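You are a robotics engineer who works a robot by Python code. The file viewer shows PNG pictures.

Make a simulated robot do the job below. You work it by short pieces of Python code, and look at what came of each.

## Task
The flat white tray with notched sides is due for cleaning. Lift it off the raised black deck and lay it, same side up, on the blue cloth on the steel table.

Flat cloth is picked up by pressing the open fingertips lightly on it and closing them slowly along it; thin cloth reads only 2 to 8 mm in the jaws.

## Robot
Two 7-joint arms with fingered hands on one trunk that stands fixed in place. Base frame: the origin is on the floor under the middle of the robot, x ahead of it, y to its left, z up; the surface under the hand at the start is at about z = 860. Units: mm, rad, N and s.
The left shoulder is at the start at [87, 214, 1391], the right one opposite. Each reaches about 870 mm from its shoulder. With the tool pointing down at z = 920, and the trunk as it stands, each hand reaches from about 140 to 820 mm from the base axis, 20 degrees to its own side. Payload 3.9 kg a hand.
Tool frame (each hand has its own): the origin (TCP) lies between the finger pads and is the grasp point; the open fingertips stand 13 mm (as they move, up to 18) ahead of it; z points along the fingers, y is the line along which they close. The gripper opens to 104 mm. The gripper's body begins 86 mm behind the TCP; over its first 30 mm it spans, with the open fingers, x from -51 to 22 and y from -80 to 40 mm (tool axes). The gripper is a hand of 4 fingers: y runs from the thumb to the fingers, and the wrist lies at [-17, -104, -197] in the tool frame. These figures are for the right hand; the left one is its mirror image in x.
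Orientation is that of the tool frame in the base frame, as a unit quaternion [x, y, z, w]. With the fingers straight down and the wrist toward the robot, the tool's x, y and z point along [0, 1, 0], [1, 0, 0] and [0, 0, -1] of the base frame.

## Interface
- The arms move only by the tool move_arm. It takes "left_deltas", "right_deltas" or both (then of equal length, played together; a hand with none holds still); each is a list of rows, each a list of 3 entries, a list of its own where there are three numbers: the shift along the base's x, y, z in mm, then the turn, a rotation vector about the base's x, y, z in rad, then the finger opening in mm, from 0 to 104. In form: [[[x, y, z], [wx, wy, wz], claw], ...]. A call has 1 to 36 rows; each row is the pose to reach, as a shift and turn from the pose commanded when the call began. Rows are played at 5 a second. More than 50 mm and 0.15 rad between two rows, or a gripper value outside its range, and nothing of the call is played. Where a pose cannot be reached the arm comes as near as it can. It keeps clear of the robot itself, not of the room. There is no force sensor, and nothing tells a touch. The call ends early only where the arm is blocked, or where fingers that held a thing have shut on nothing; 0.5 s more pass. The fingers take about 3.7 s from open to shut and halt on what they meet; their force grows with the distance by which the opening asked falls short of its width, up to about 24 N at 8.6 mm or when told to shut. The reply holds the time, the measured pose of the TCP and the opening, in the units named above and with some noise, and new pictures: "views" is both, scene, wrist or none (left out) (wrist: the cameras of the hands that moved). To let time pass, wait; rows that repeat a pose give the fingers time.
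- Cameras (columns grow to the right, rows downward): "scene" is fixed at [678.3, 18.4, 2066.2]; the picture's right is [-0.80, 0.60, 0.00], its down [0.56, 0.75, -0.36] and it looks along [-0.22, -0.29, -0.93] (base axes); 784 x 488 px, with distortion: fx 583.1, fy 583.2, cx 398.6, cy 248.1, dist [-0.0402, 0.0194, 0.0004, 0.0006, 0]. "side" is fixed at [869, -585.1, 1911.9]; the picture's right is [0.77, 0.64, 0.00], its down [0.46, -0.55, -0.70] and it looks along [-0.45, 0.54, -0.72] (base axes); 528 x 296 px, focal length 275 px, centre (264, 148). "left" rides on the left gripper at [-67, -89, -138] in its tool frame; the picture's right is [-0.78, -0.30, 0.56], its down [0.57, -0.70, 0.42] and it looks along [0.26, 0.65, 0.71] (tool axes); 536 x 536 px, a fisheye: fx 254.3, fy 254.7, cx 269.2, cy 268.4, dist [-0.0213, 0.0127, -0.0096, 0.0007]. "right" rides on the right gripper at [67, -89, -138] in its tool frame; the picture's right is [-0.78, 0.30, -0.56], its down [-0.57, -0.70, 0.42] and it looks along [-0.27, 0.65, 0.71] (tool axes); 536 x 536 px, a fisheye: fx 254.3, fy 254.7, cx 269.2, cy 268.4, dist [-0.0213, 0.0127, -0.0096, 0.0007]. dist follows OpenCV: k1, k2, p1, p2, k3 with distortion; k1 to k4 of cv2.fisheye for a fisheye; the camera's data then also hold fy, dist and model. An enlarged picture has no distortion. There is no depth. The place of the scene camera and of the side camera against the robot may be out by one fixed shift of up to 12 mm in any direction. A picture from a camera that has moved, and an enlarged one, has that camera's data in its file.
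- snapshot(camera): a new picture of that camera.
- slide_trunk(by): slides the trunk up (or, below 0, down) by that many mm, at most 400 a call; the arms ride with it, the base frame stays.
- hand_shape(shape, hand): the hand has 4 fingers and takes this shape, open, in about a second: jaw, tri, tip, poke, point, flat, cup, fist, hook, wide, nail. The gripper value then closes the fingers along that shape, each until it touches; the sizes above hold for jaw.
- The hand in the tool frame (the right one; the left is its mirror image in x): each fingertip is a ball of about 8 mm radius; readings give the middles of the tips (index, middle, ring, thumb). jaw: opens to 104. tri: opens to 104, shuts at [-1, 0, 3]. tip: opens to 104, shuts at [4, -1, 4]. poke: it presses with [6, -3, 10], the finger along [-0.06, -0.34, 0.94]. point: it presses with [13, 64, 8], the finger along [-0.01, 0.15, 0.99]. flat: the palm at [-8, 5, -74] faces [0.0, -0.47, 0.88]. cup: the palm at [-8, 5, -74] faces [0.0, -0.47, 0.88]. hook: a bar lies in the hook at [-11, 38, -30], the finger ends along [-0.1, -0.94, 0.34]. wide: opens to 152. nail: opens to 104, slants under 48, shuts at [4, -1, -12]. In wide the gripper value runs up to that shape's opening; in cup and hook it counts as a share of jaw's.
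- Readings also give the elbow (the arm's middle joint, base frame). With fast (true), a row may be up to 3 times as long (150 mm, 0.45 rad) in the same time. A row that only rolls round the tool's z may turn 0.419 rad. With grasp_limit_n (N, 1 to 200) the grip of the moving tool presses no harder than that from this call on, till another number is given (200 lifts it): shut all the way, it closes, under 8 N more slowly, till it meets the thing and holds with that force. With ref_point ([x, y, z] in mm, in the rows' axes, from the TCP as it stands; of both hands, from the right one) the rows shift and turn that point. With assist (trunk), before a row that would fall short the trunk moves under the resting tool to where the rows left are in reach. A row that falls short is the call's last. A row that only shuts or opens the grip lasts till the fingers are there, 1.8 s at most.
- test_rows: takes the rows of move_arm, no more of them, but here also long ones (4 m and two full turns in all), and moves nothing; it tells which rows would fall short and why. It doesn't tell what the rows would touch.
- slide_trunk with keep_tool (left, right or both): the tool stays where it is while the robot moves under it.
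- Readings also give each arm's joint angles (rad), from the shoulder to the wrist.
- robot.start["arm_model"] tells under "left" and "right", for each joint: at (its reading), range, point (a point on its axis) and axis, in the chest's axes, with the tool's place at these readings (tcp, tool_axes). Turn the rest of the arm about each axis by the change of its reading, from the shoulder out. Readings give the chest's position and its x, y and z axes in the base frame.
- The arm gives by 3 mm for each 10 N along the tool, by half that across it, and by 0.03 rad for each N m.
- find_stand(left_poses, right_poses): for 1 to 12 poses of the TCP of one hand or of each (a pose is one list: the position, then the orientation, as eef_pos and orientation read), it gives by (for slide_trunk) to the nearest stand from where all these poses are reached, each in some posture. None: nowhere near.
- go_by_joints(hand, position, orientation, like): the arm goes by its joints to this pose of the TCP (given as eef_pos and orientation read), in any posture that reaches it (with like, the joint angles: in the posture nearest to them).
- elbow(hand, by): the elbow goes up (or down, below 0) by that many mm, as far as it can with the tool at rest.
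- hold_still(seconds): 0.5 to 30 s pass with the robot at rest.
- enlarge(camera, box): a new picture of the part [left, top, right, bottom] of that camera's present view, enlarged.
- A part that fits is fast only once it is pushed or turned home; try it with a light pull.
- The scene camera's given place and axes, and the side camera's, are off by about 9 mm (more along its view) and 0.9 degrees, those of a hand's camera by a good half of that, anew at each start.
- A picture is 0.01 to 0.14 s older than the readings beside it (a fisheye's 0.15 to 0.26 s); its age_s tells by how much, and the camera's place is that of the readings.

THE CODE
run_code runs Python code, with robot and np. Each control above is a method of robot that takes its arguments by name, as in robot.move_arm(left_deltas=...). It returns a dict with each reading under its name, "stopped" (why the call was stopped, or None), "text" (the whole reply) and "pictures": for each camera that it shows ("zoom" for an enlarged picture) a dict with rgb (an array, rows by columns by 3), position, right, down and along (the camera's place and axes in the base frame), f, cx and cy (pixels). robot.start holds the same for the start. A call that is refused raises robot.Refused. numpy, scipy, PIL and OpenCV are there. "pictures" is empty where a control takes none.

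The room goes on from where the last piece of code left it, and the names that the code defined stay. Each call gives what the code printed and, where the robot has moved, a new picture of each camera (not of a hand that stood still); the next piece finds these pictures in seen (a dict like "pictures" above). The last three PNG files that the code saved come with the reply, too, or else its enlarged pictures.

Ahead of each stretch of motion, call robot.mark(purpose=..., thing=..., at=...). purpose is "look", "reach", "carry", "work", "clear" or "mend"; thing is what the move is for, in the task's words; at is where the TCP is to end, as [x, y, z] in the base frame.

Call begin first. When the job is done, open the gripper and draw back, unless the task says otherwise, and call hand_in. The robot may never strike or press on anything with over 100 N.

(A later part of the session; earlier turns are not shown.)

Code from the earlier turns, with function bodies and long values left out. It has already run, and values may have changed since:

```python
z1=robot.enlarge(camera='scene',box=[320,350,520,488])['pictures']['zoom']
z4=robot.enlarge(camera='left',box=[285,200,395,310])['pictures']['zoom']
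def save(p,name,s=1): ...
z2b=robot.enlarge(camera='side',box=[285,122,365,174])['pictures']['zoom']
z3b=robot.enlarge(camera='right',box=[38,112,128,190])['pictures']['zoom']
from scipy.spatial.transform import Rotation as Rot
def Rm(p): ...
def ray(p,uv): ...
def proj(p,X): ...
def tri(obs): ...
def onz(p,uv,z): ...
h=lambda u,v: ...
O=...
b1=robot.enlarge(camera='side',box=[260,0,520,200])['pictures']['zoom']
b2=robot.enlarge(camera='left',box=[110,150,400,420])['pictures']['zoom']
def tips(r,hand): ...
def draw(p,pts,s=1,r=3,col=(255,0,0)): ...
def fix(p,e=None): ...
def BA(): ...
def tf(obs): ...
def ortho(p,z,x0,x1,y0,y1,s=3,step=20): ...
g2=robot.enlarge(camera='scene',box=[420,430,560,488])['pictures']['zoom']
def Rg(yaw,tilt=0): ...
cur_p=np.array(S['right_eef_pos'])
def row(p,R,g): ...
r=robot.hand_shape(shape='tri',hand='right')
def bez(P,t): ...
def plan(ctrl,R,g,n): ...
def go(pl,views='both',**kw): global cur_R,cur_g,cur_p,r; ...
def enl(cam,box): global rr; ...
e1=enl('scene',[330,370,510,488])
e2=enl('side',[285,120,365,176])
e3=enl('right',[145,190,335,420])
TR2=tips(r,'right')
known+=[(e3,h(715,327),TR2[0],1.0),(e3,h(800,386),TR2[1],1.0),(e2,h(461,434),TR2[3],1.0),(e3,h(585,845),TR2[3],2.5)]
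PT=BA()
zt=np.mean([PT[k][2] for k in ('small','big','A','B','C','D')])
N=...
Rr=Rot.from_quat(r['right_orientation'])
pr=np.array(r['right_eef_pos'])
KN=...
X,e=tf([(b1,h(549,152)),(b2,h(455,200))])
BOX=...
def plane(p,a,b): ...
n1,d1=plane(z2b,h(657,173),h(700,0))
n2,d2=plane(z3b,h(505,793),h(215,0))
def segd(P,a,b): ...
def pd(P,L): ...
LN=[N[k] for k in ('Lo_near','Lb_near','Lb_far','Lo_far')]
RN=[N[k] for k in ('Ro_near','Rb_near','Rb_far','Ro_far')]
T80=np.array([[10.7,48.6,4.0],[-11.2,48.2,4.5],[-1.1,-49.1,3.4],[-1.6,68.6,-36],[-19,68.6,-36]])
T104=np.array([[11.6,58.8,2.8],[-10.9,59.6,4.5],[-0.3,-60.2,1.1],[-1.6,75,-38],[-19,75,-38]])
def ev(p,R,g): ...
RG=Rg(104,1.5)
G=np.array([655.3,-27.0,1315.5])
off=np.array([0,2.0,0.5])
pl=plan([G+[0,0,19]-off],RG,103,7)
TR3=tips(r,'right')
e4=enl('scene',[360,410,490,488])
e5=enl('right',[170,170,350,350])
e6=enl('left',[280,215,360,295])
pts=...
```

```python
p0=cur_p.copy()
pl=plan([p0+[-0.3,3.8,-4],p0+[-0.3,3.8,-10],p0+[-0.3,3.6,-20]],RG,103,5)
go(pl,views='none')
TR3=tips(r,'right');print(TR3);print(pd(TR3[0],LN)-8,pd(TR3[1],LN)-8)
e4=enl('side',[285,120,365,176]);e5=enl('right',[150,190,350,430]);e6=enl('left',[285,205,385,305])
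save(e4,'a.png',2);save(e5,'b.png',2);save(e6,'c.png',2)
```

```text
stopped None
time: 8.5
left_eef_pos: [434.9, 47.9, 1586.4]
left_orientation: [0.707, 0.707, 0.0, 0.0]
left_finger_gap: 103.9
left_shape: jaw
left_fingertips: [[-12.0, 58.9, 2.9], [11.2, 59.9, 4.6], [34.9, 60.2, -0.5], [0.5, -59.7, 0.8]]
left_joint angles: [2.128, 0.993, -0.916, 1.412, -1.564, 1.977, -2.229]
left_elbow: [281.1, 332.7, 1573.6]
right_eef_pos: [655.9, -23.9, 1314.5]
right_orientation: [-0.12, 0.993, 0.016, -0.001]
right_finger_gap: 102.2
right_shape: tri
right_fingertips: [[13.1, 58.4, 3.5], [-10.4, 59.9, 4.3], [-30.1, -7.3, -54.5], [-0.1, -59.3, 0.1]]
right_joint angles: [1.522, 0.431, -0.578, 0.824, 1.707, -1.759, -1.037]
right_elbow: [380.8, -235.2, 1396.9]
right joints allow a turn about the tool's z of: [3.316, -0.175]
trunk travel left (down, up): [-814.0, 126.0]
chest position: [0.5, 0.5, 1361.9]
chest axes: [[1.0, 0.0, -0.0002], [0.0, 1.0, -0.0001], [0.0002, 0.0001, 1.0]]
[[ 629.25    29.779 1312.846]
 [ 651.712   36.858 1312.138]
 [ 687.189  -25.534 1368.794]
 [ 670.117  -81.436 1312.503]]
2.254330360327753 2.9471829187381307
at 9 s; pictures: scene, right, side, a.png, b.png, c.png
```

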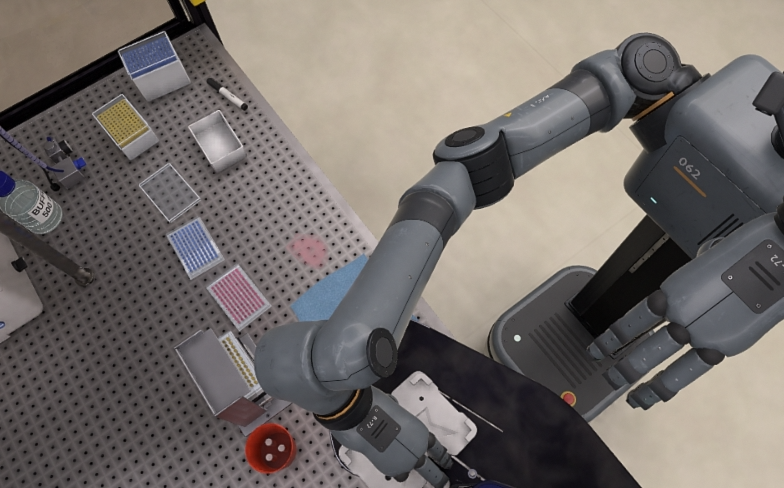

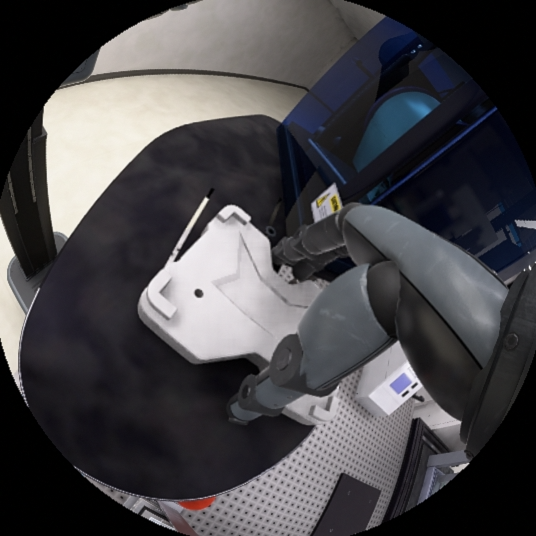

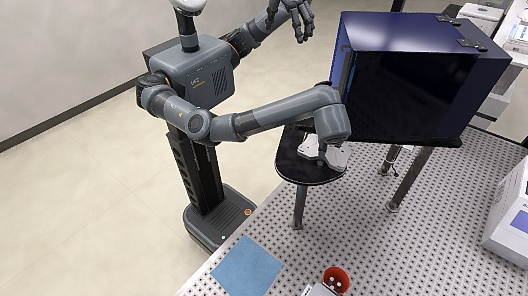

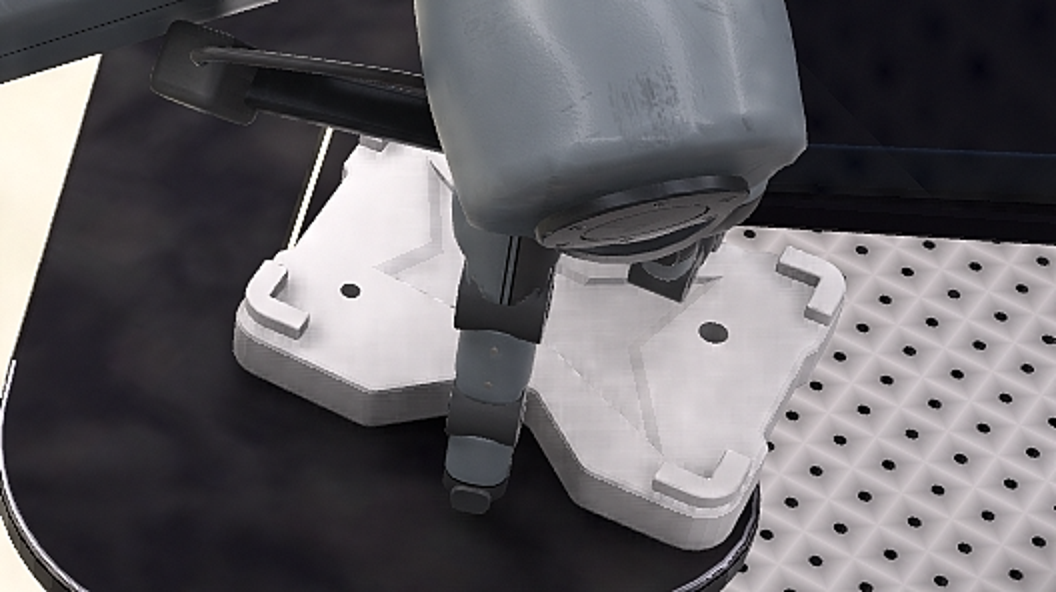

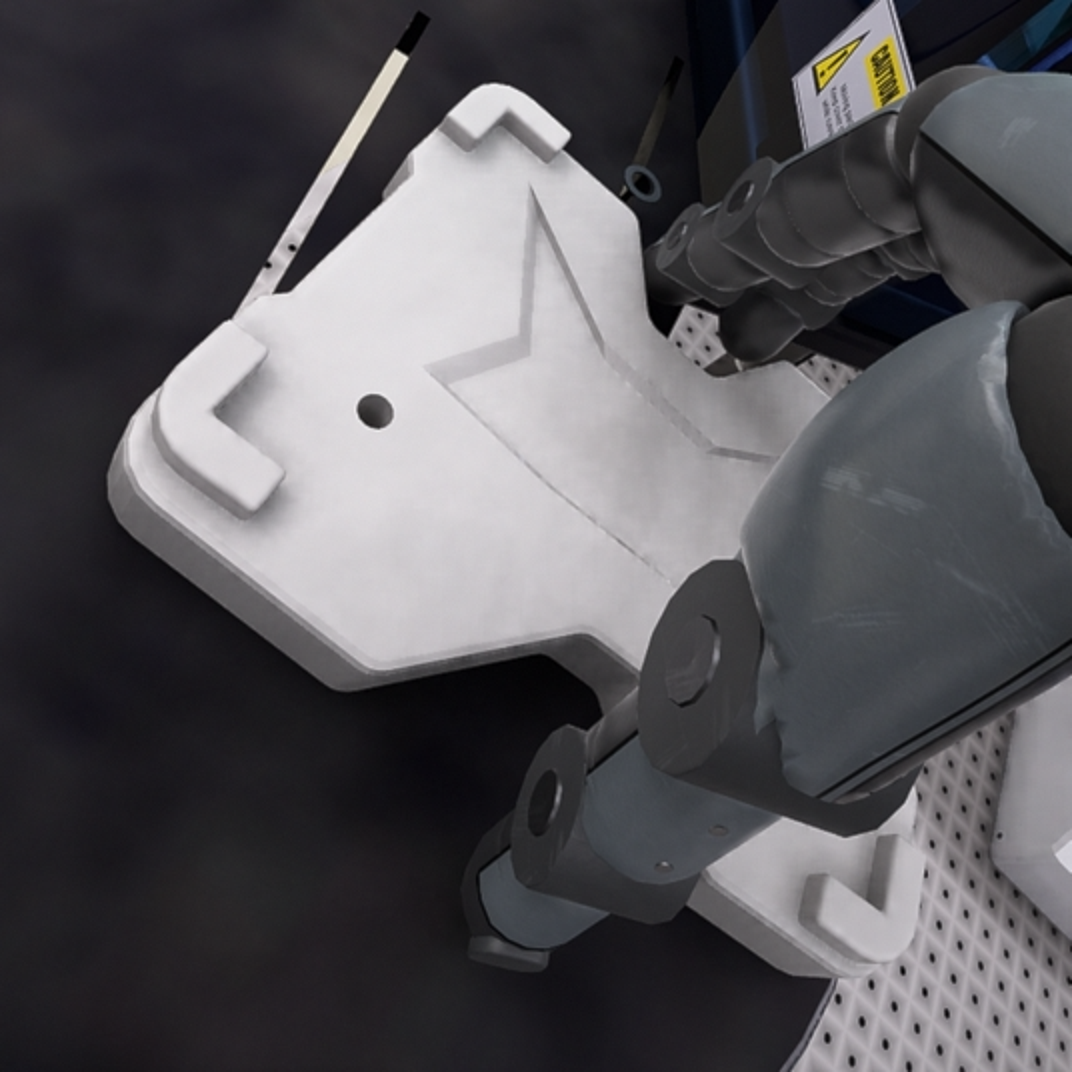

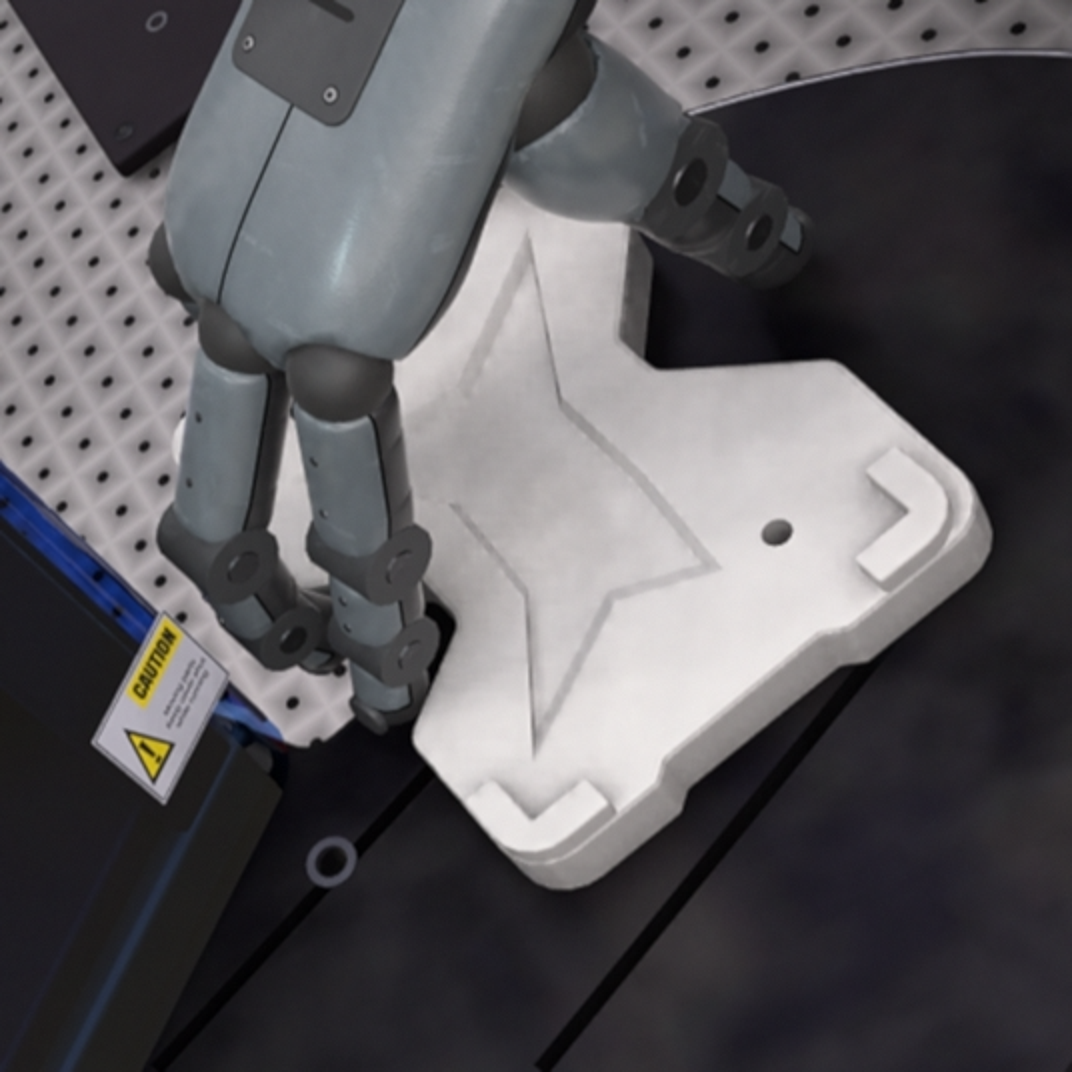

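```python
p0=cur_p.copy();RG0=Rg(104,0)
pl=[]
for i,g in enumerate([97,91,85,79,73,67]):
    s=min(1,(i+1)/4);sy=np.clip((i-1)/3,0,1)
    pl.append((p0+[-0.7*sy,2.5*sy,1.3*s],Rg(104,1.5*(1-s)),g))
pl.append((pl[-1][0],RG0,52))
go(pl,views='none')
TR3=tips(r,'right');print(TR3)
e4=enl('side',[285,120,365,176]);e5=enl('right',[150,190,350,430]);e6=enl('left',[285,205,385,305])
save(e4,'a.png',2);save(e5,'b.png',2);save(e6,'c.png',2)
```

```text
stopped None
time: 11.4
left_eef_pos: [434.8, 47.6, 1586.5]
left_orientation: [0.707, 0.707, 0.0, 0.0]
left_finger_gap: 103.9
left_shape: jaw
left_fingertips: [[-12.0, 58.9, 2.9], [11.2, 59.9, 4.6], [34.9, 60.2, -0.5], [0.5, -59.7, 0.8]]
left_joint angles: [2.128, 0.993, -0.916, 1.41, -1.564, 1.977, -2.229]
left_elbow: [281.1, 332.7, 1573.6]
right_eef_pos: [654.5, -23.6, 1316.4]
right_orientation: [-0.12, 0.993, 0.0, 0.001]
right_finger_gap: 62.0
right_shape: tri
right_fingertips: [[10.4, 37.8, 4.0], [-11.4, 46.3, 3.6], [-29.6, -7.2, -60.7], [-0.1, -37.8, 3.0]]
right_joint angles: [1.532, 0.428, -0.59, 0.833, 1.691, -1.765, -1.025]
right_elbow: [379.6, -234.7, 1396.7]
right joints allow a turn about the tool's z of: [3.316, -0.175]
trunk travel left (down, up): [-814.0, 126.0]
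chest position: [0.4, 0.3, 1361.9]
chest axes: [[1.0, -0.0001, -0.0001], [0.0001, 1.0, 0.0], [0.0001, 0.0, 1.0]]
[[ 635.403   10.635 1312.37 ]
 [ 654.55    24.084 1312.812]
 [ 684.842  -23.556 1377.16 ]
 [ 663.608  -60.287 1313.409]]
at 11 s; pictures: scene, right, side, a.png, b.png, c.png
```

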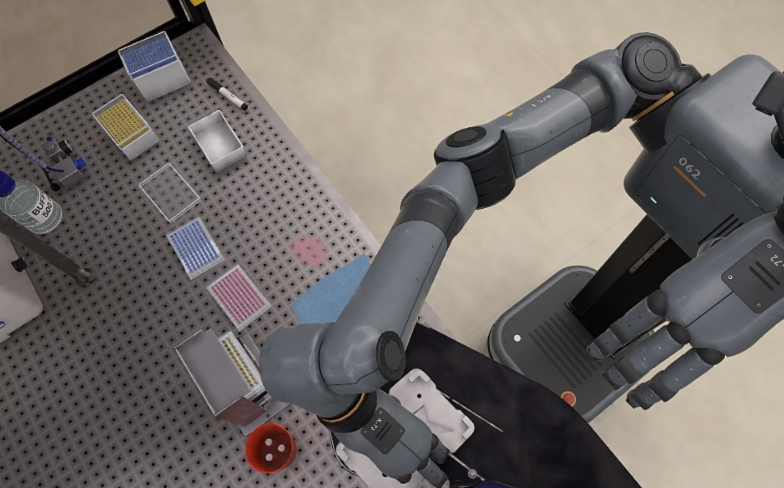

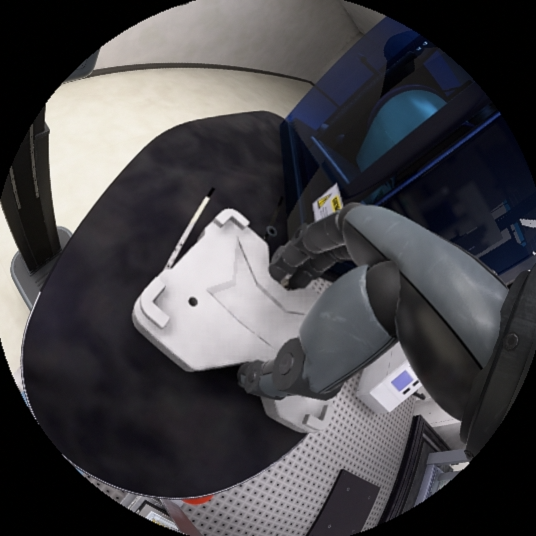

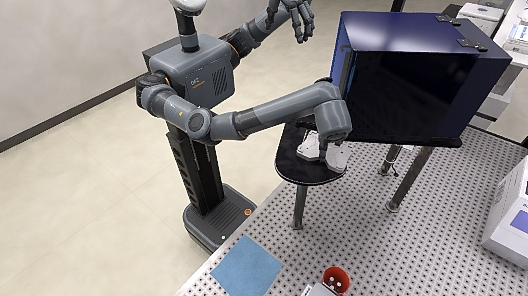

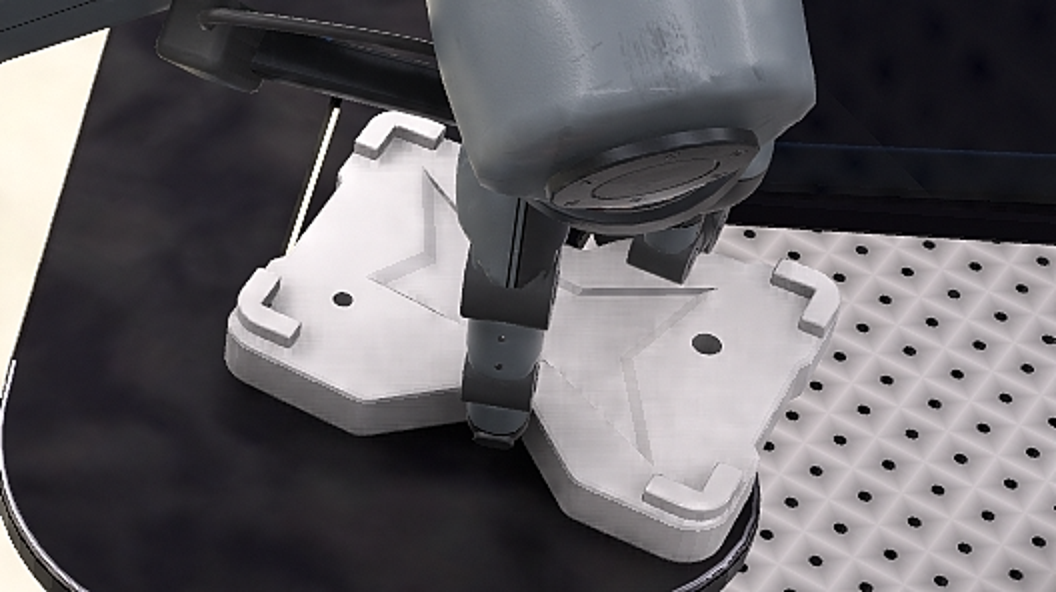

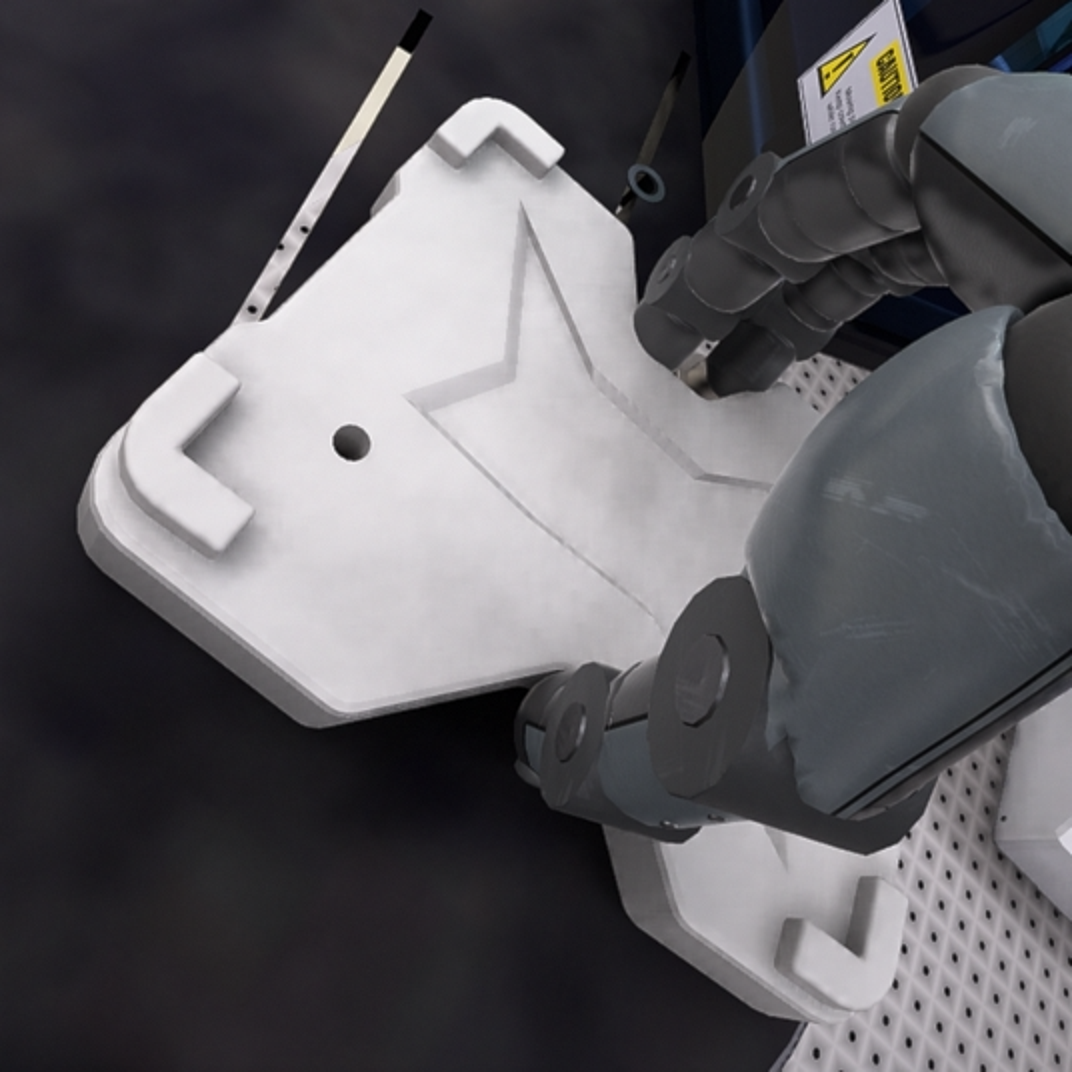

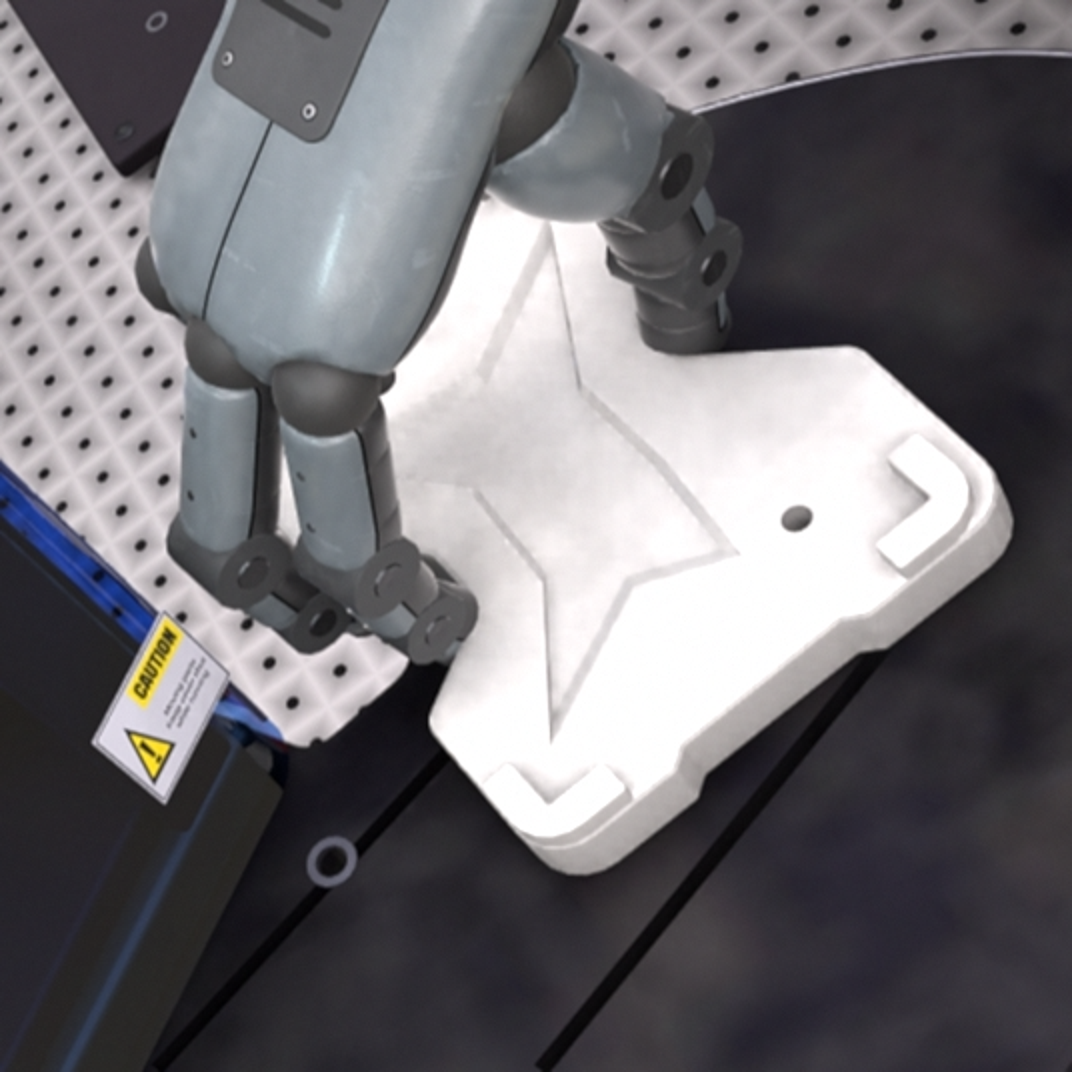

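```python
grip_r=r;grip_pic=e5
small_g=tf([(e4,h(343,299)),(e5,h(351,443)),(e6,h(796,518))]);big_g=onz(fix(e4),h(706,344),zt);print(small_g,big_g)
robot.mark(purpose='carry',thing='flat white tray with notched sides',at=[572,-320,877])
p0=cur_p.copy()
pl=plan([p0+[0,-2,28],p0+[-3,-25,38]],RG0,48,7)
go(pl,views='none')
e4=enl('side',[280,115,370,180]);e5=enl('right',[150,190,350,430]);e6=enl('left',[285,195,395,305])
save(e4,'a.png',2);save(np.hstack([grip_pic['rgb'],e5['rgb']]),'b.png');save(e6,'c.png')
```

```text
(array([ 608.784,  -52.71 , 1316.854]), [1.0, 1.4, 0.6]) [ 696.48    -3.816 1317.14 ]
stopped None
time: 13.7
left_eef_pos: [436.4, 46.8, 1585.4]
left_orientation: [0.707, 0.707, 0.0, 0.0]
left_finger_gap: 103.9
left_shape: jaw
left_fingertips: [[-12.0, 58.9, 2.9], [11.2, 59.9, 4.6], [34.9, 60.2, -0.5], [0.5, -59.7, 0.8]]
left_joint angles: [2.128, 0.993, -0.916, 1.41, -1.564, 1.977, -2.229]
left_elbow: [275.4, 332.2, 1574.8]
right_eef_pos: [650.9, -47.7, 1354.8]
right_orientation: [-0.12, 0.993, 0.0, 0.002]
right_finger_gap: 60.7
right_shape: tri
right_fingertips: [[10.4, 37.8, 4.0], [-11.4, 46.3, 3.6], [-30.0, -4.9, -63.5], [-0.1, -37.8, 3.0]]
right_joint angles: [1.583, 0.469, -0.555, 0.808, 1.707, -1.84, -1.021]
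right_elbow: [378.8, -241.6, 1418.8]
right joints allow a turn about the tool's z of: [3.491, -0.175]
trunk travel left (down, up): [-814.0, 126.0]
chest position: [0.9, 0.3, 1361.9]
chest axes: [[1.0, 0.0, -0.0006], [0.0, 1.0, 0.0], [0.0006, 0.0, 1.0]]
at 14 s; pictures: scene, right, side, a.png, b.png, c.png
```

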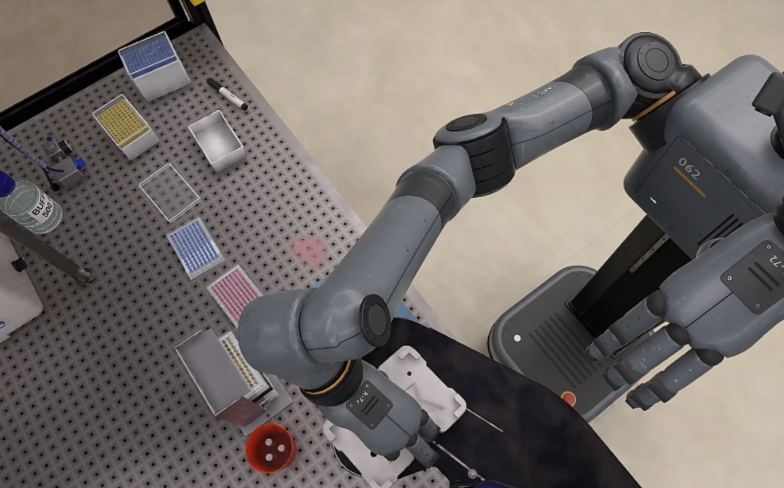

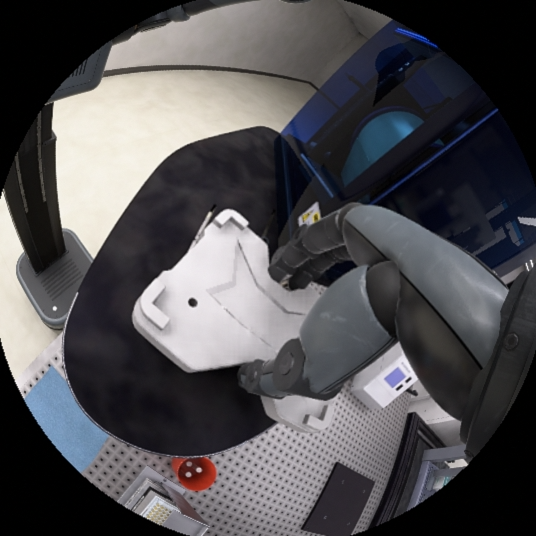

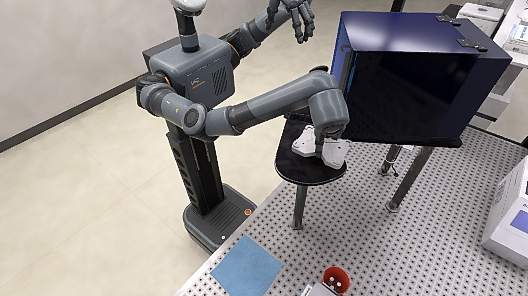

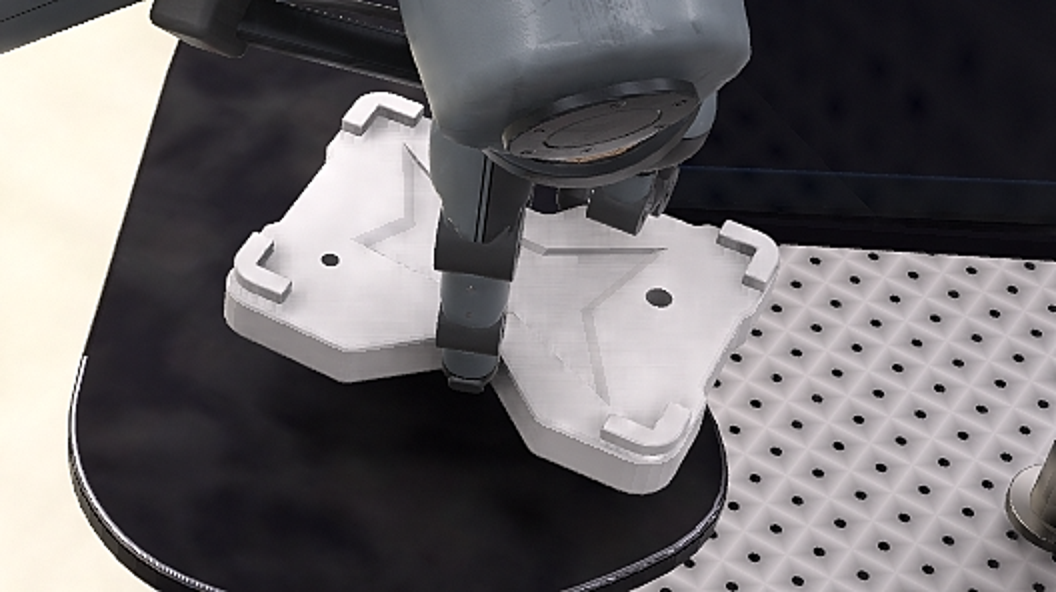

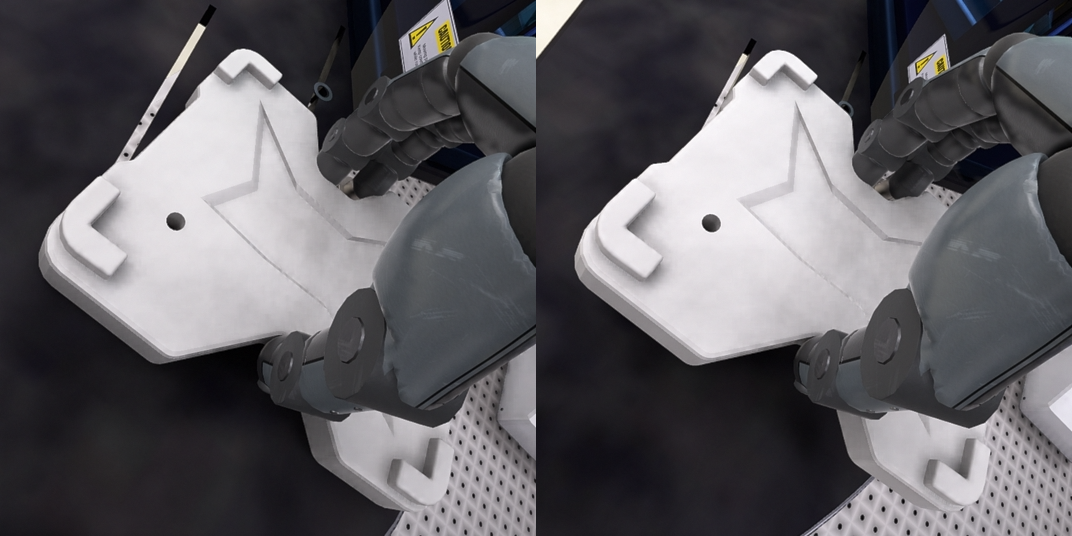

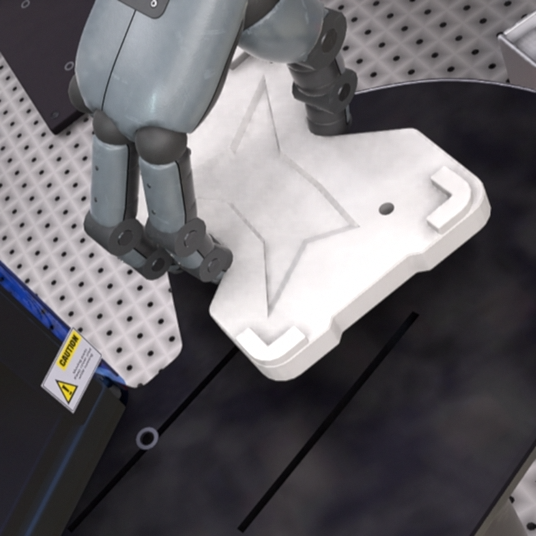

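```python
RP=Rg(98.5,0)
pl=plan([[610,-250,1365],[572,-335,1380],[572,-335,1380],[572,-321,1280],[572,-321,905]],RP,48,30)
for q in pl[4:18]: print(q[0])
t=robot.test_rows(right_deltas=[row(*q) for q in pl])['text'];print(t)
assert 'every row is in reach' in t
assert all(q[0][2]>1340 or q[0][1]<-285 for q in pl)
go(pl,views='none')
e4=enl('side',[195,220,315,296]);e5=enl('right',[90,150,400,490]);e6=enl('left',[410,230,510,330]);e7=enl('scene',[270,235,440,380])
save(e4,'a.png',2);save(e5,'b.png',2);save(np.hstack([e6['rgb'][:488],e7['rgb']]),'c.png')
```

```text
[ 640.076 -100.081 1356.59 ]
[ 635.232 -121.086 1358.06 ]
[ 629.518 -144.839 1359.804]
[ 622.919 -171.005 1361.78 ]
[ 615.409 -199.256 1363.855]
[ 606.949 -229.265 1365.644]
[ 597.459 -260.687 1365.971]
[ 586.948 -292.49  1360.339]
[ 578.276 -315.316 1336.553]
[ 574.749 -322.596 1301.893]
[ 573.327 -324.454 1265.936]
[ 572.664 -324.631 1229.9  ]
[ 572.333 -324.217 1194.183]
[ 572.164 -323.621 1159.108]
every row is in reach
right fingertips at the last pose, as now bent (base frame): [[556.0, -284.0, 902.0], [576.0, -273.0, 902.0], [602.0, -321.0, 970.0], [577.0, -358.0, 903.0]]
stopped None
time: 20.4
left_eef_pos: [436.3, 46.4, 1585.5]
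left_orientation: [0.707, 0.707, 0.0, 0.0]
left_finger_gap: 103.9
left_shape: jaw
left_fingertips: [[-12.0, 58.9, 2.9], [11.2, 59.9, 4.6], [34.9, 60.2, -0.5], [0.5, -59.7, 0.8]]
left_joint angles: [2.129, 0.991, -0.916, 1.408, -1.566, 1.977, -2.231]
left_elbow: [275.4, 332.2, 1574.8]
right_eef_pos: [569.5, -320.0, 905.6]
right_orientation: [-0.073, 0.997, 0.001, -0.002]
right_finger_gap: 60.7
right_shape: tri
right_fingertips: [[10.4, 37.8, 4.0], [-11.4, 46.3, 3.6], [-30.1, -3.4, -65.3], [-0.1, -37.8, 3.0]]
right_joint angles: [0.761, 0.84, -0.834, 0.962, 1.857, -1.354, -1.716]
right_elbow: [277.1, -398.2, 1236.8]
right joints allow a turn about the tool's z of: [1.047, -0.349]
trunk travel left (down, up): [-814.0, 126.0]
chest position: [0.8, -0.1, 1361.2]
chest axes: [[1.0, 0.0, -0.0005], [0.0, 1.0, 0.0003], [0.0005, -0.0003, 1.0]]
at 20 s; pictures: scene, right, side, a.png, b.png, c.png
```

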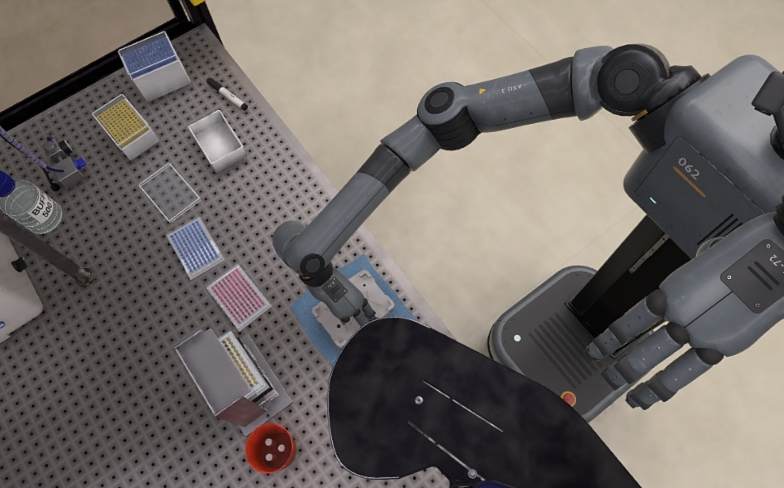

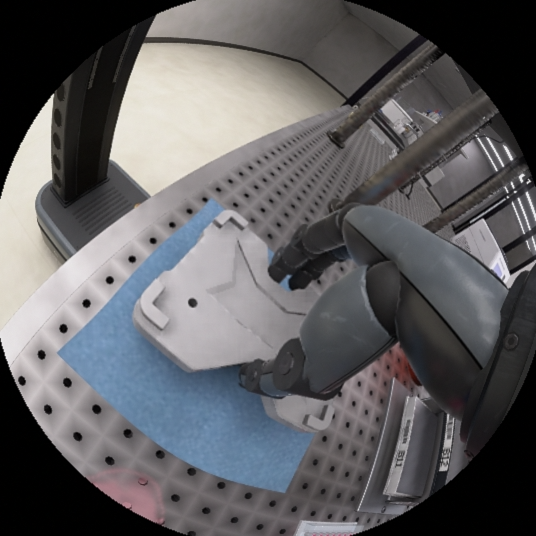

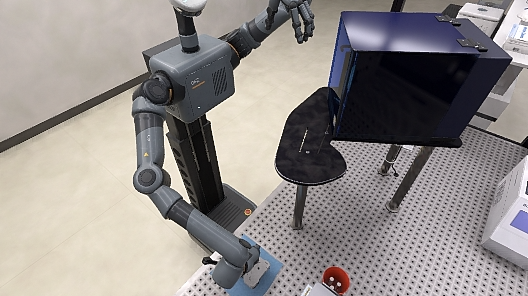

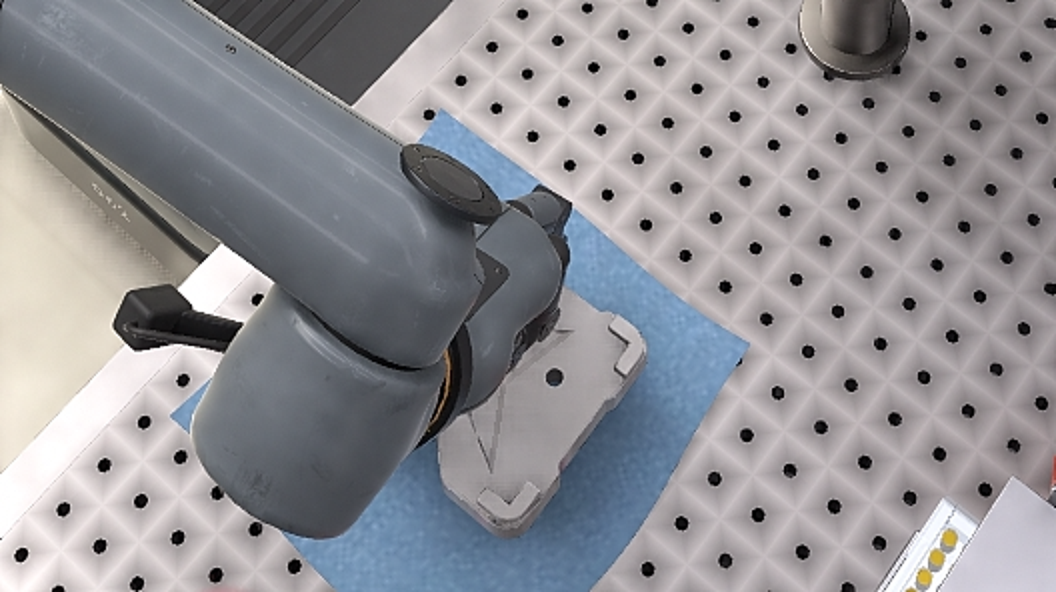

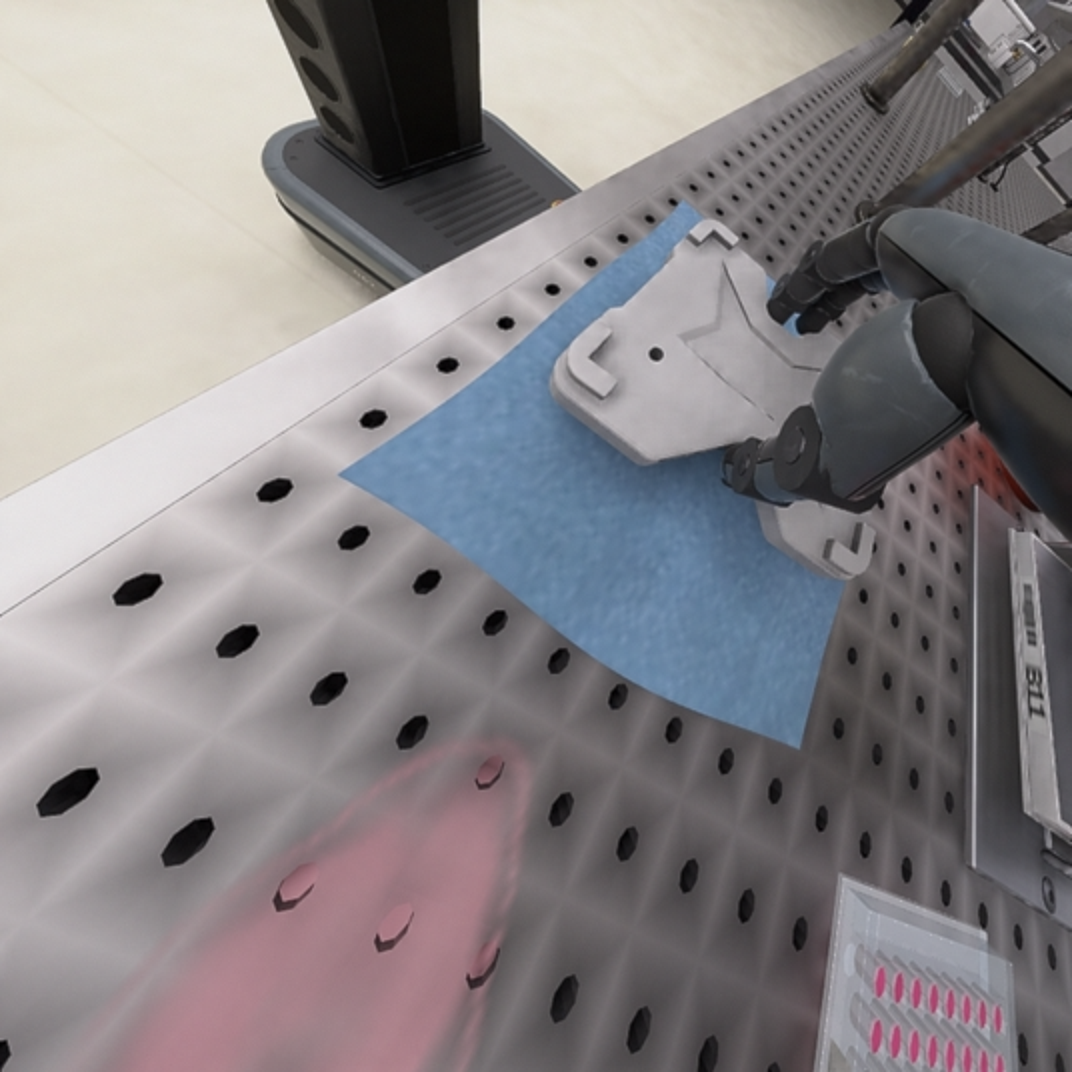

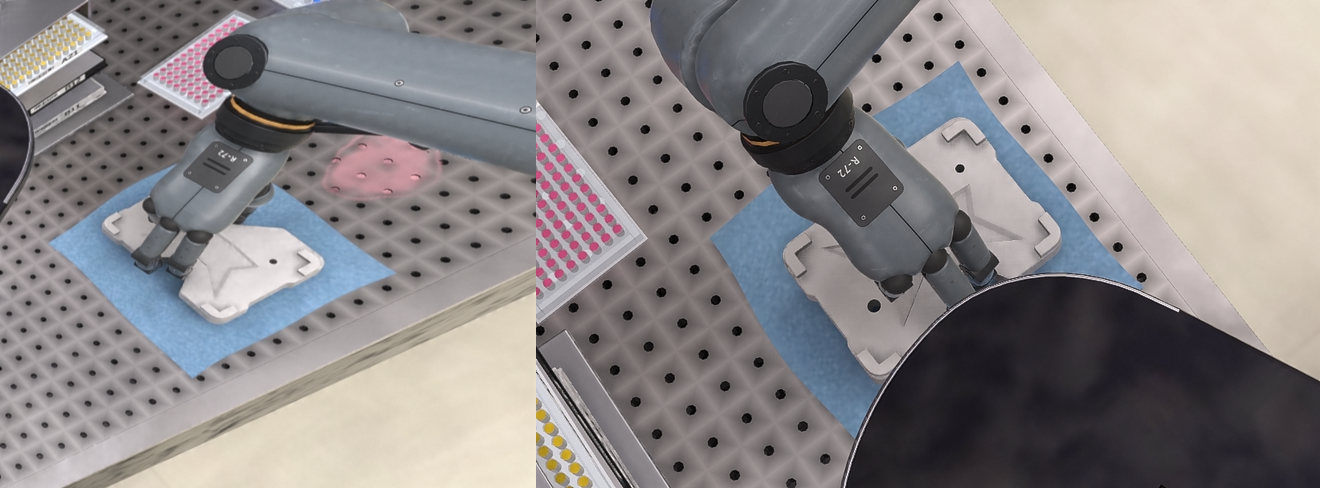

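```python
Rgp=Rot.from_quat(grip_r['right_orientation']);pgp=np.array(grip_r['right_eef_pos'])
Rn=Rot.from_quat(r['right_orientation']);pn=np.array(r['right_eef_pos'])
mv=lambda X: pn+Rn.apply(Rgp.inv().apply(X-pgp))
print('small',mv(small_g[0]),tf([(e5,h(656,354)),(e6,(273,261)),(e7,(960-536,168.5))]))
print('big',mv(big_g),tf([(e4,h(554,377)),(e7,(874-536,306))]))
for k,uv in dict(P1=(338,474),P2=(800,749),P3=(684,200)).items():
    print(k,tf(O[k]+[(e5,h(*uv))]),onz(fix(e5),h(*uv),861))
hs=[(138,589),(274,490),(373,419),(447,365),(506,323),(552,289),(591,262),(623,239),(650,218)]
H=np.array([onz(fix(e5),h(*u),860) for u in hs]);print(np.linalg.norm(np.diff(H,axis=0),axis=1))
hs=[(138,589),(237,641),(328,688),(412,732),(561,808),(627,843),(688,875),(746,905),(799,933)]
H=np.array([onz(fix(e5),h(*u),860) for u in hs]);print(np.linalg.norm(np.diff(H,axis=0),axis=1))
```

```text
small [ 521.248 -344.675  906.309] (array([ 522.909, -344.625,  904.222]), [0.3, 1.0, 1.0])
big [ 613.161 -304.26   906.098] (array([ 615.044, -304.582,  906.869]), [0.6, 0.6])
P1 (array([ 474.234, -420.947,  861.759]), [0.5, 0.7, 1.3, 1.0, 1.2]) [ 473.615 -422.118  861.   ]
P2 (array([ 671.656, -417.738,  861.459]), [0.8, 1.8, 1.8, 2.6]) [ 675.168 -418.952  861.   ]
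P3 (array([ 469.331, -224.991,  863.994]), [0.6, 0.7, 0.6, 1.5]) [ 469.871 -221.027  861.   ]
[25.248 25.312 25.313 25.545 25.29  25.343 25.336 26.223]
[25.247 25.202 25.454 50.62  25.401 25.179 25.637 25.134]
at 20 s; pictures: none, as the robot has not moved
```

```python
before=enl('right',[150,190,350,430])
pl=plan([cur_p+[1.5,0,-30.5]],RP,48,8)
go(pl,views='none')
e5=enl('right',[150,190,350,430]);e6=enl('left',[420,240,500,320]);e4=enl('side',[215,240,295,296])
save(np.hstack([before['rgb'],e5['rgb']]),'a.png');save(e6,'b.png',1.5);save(e4,'c.png',2)
```

```text
stopped None
time: 22.3
left_eef_pos: [435.7, 46.7, 1586.3]
left_orientation: [0.707, 0.707, 0.0, 0.0]
left_finger_gap: 103.9
left_shape: jaw
left_fingertips: [[-12.0, 58.9, 2.9], [11.2, 59.9, 4.6], [34.9, 60.2, -0.5], [0.5, -59.7, 0.8]]
left_joint angles: [2.129, 0.991, -0.916, 1.408, -1.566, 1.977, -2.231]
left_elbow: [275.4, 332.2, 1574.8]
right_eef_pos: [572.4, -319.6, 877.4]
right_orientation: [-0.073, 0.997, 0.0, -0.001]
right_finger_gap: 60.7
right_shape: tri
right_fingertips: [[10.4, 37.8, 4.0], [-11.4, 46.3, 3.6], [-30.1, -3.4, -65.3], [0.9, -37.3, 2.8]]
right_joint angles: [0.785, 0.74, -0.834, 0.787, 1.829, -1.353, -1.808]
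right_elbow: [289.7, -374.3, 1226.2]
right joints allow a turn about the tool's z of: [1.047, -0.175]
trunk travel left (down, up): [-814.0, 126.0]
chest position: [0.3, 0.2, 1361.3]
chest axes: [[1.0, 0.0, 0.0], [0.0, 1.0, 0.0001], [0.0, -0.0001, 1.0]]
at 22 s; pictures: scene, right, side, a.png, b.png, c.png
```

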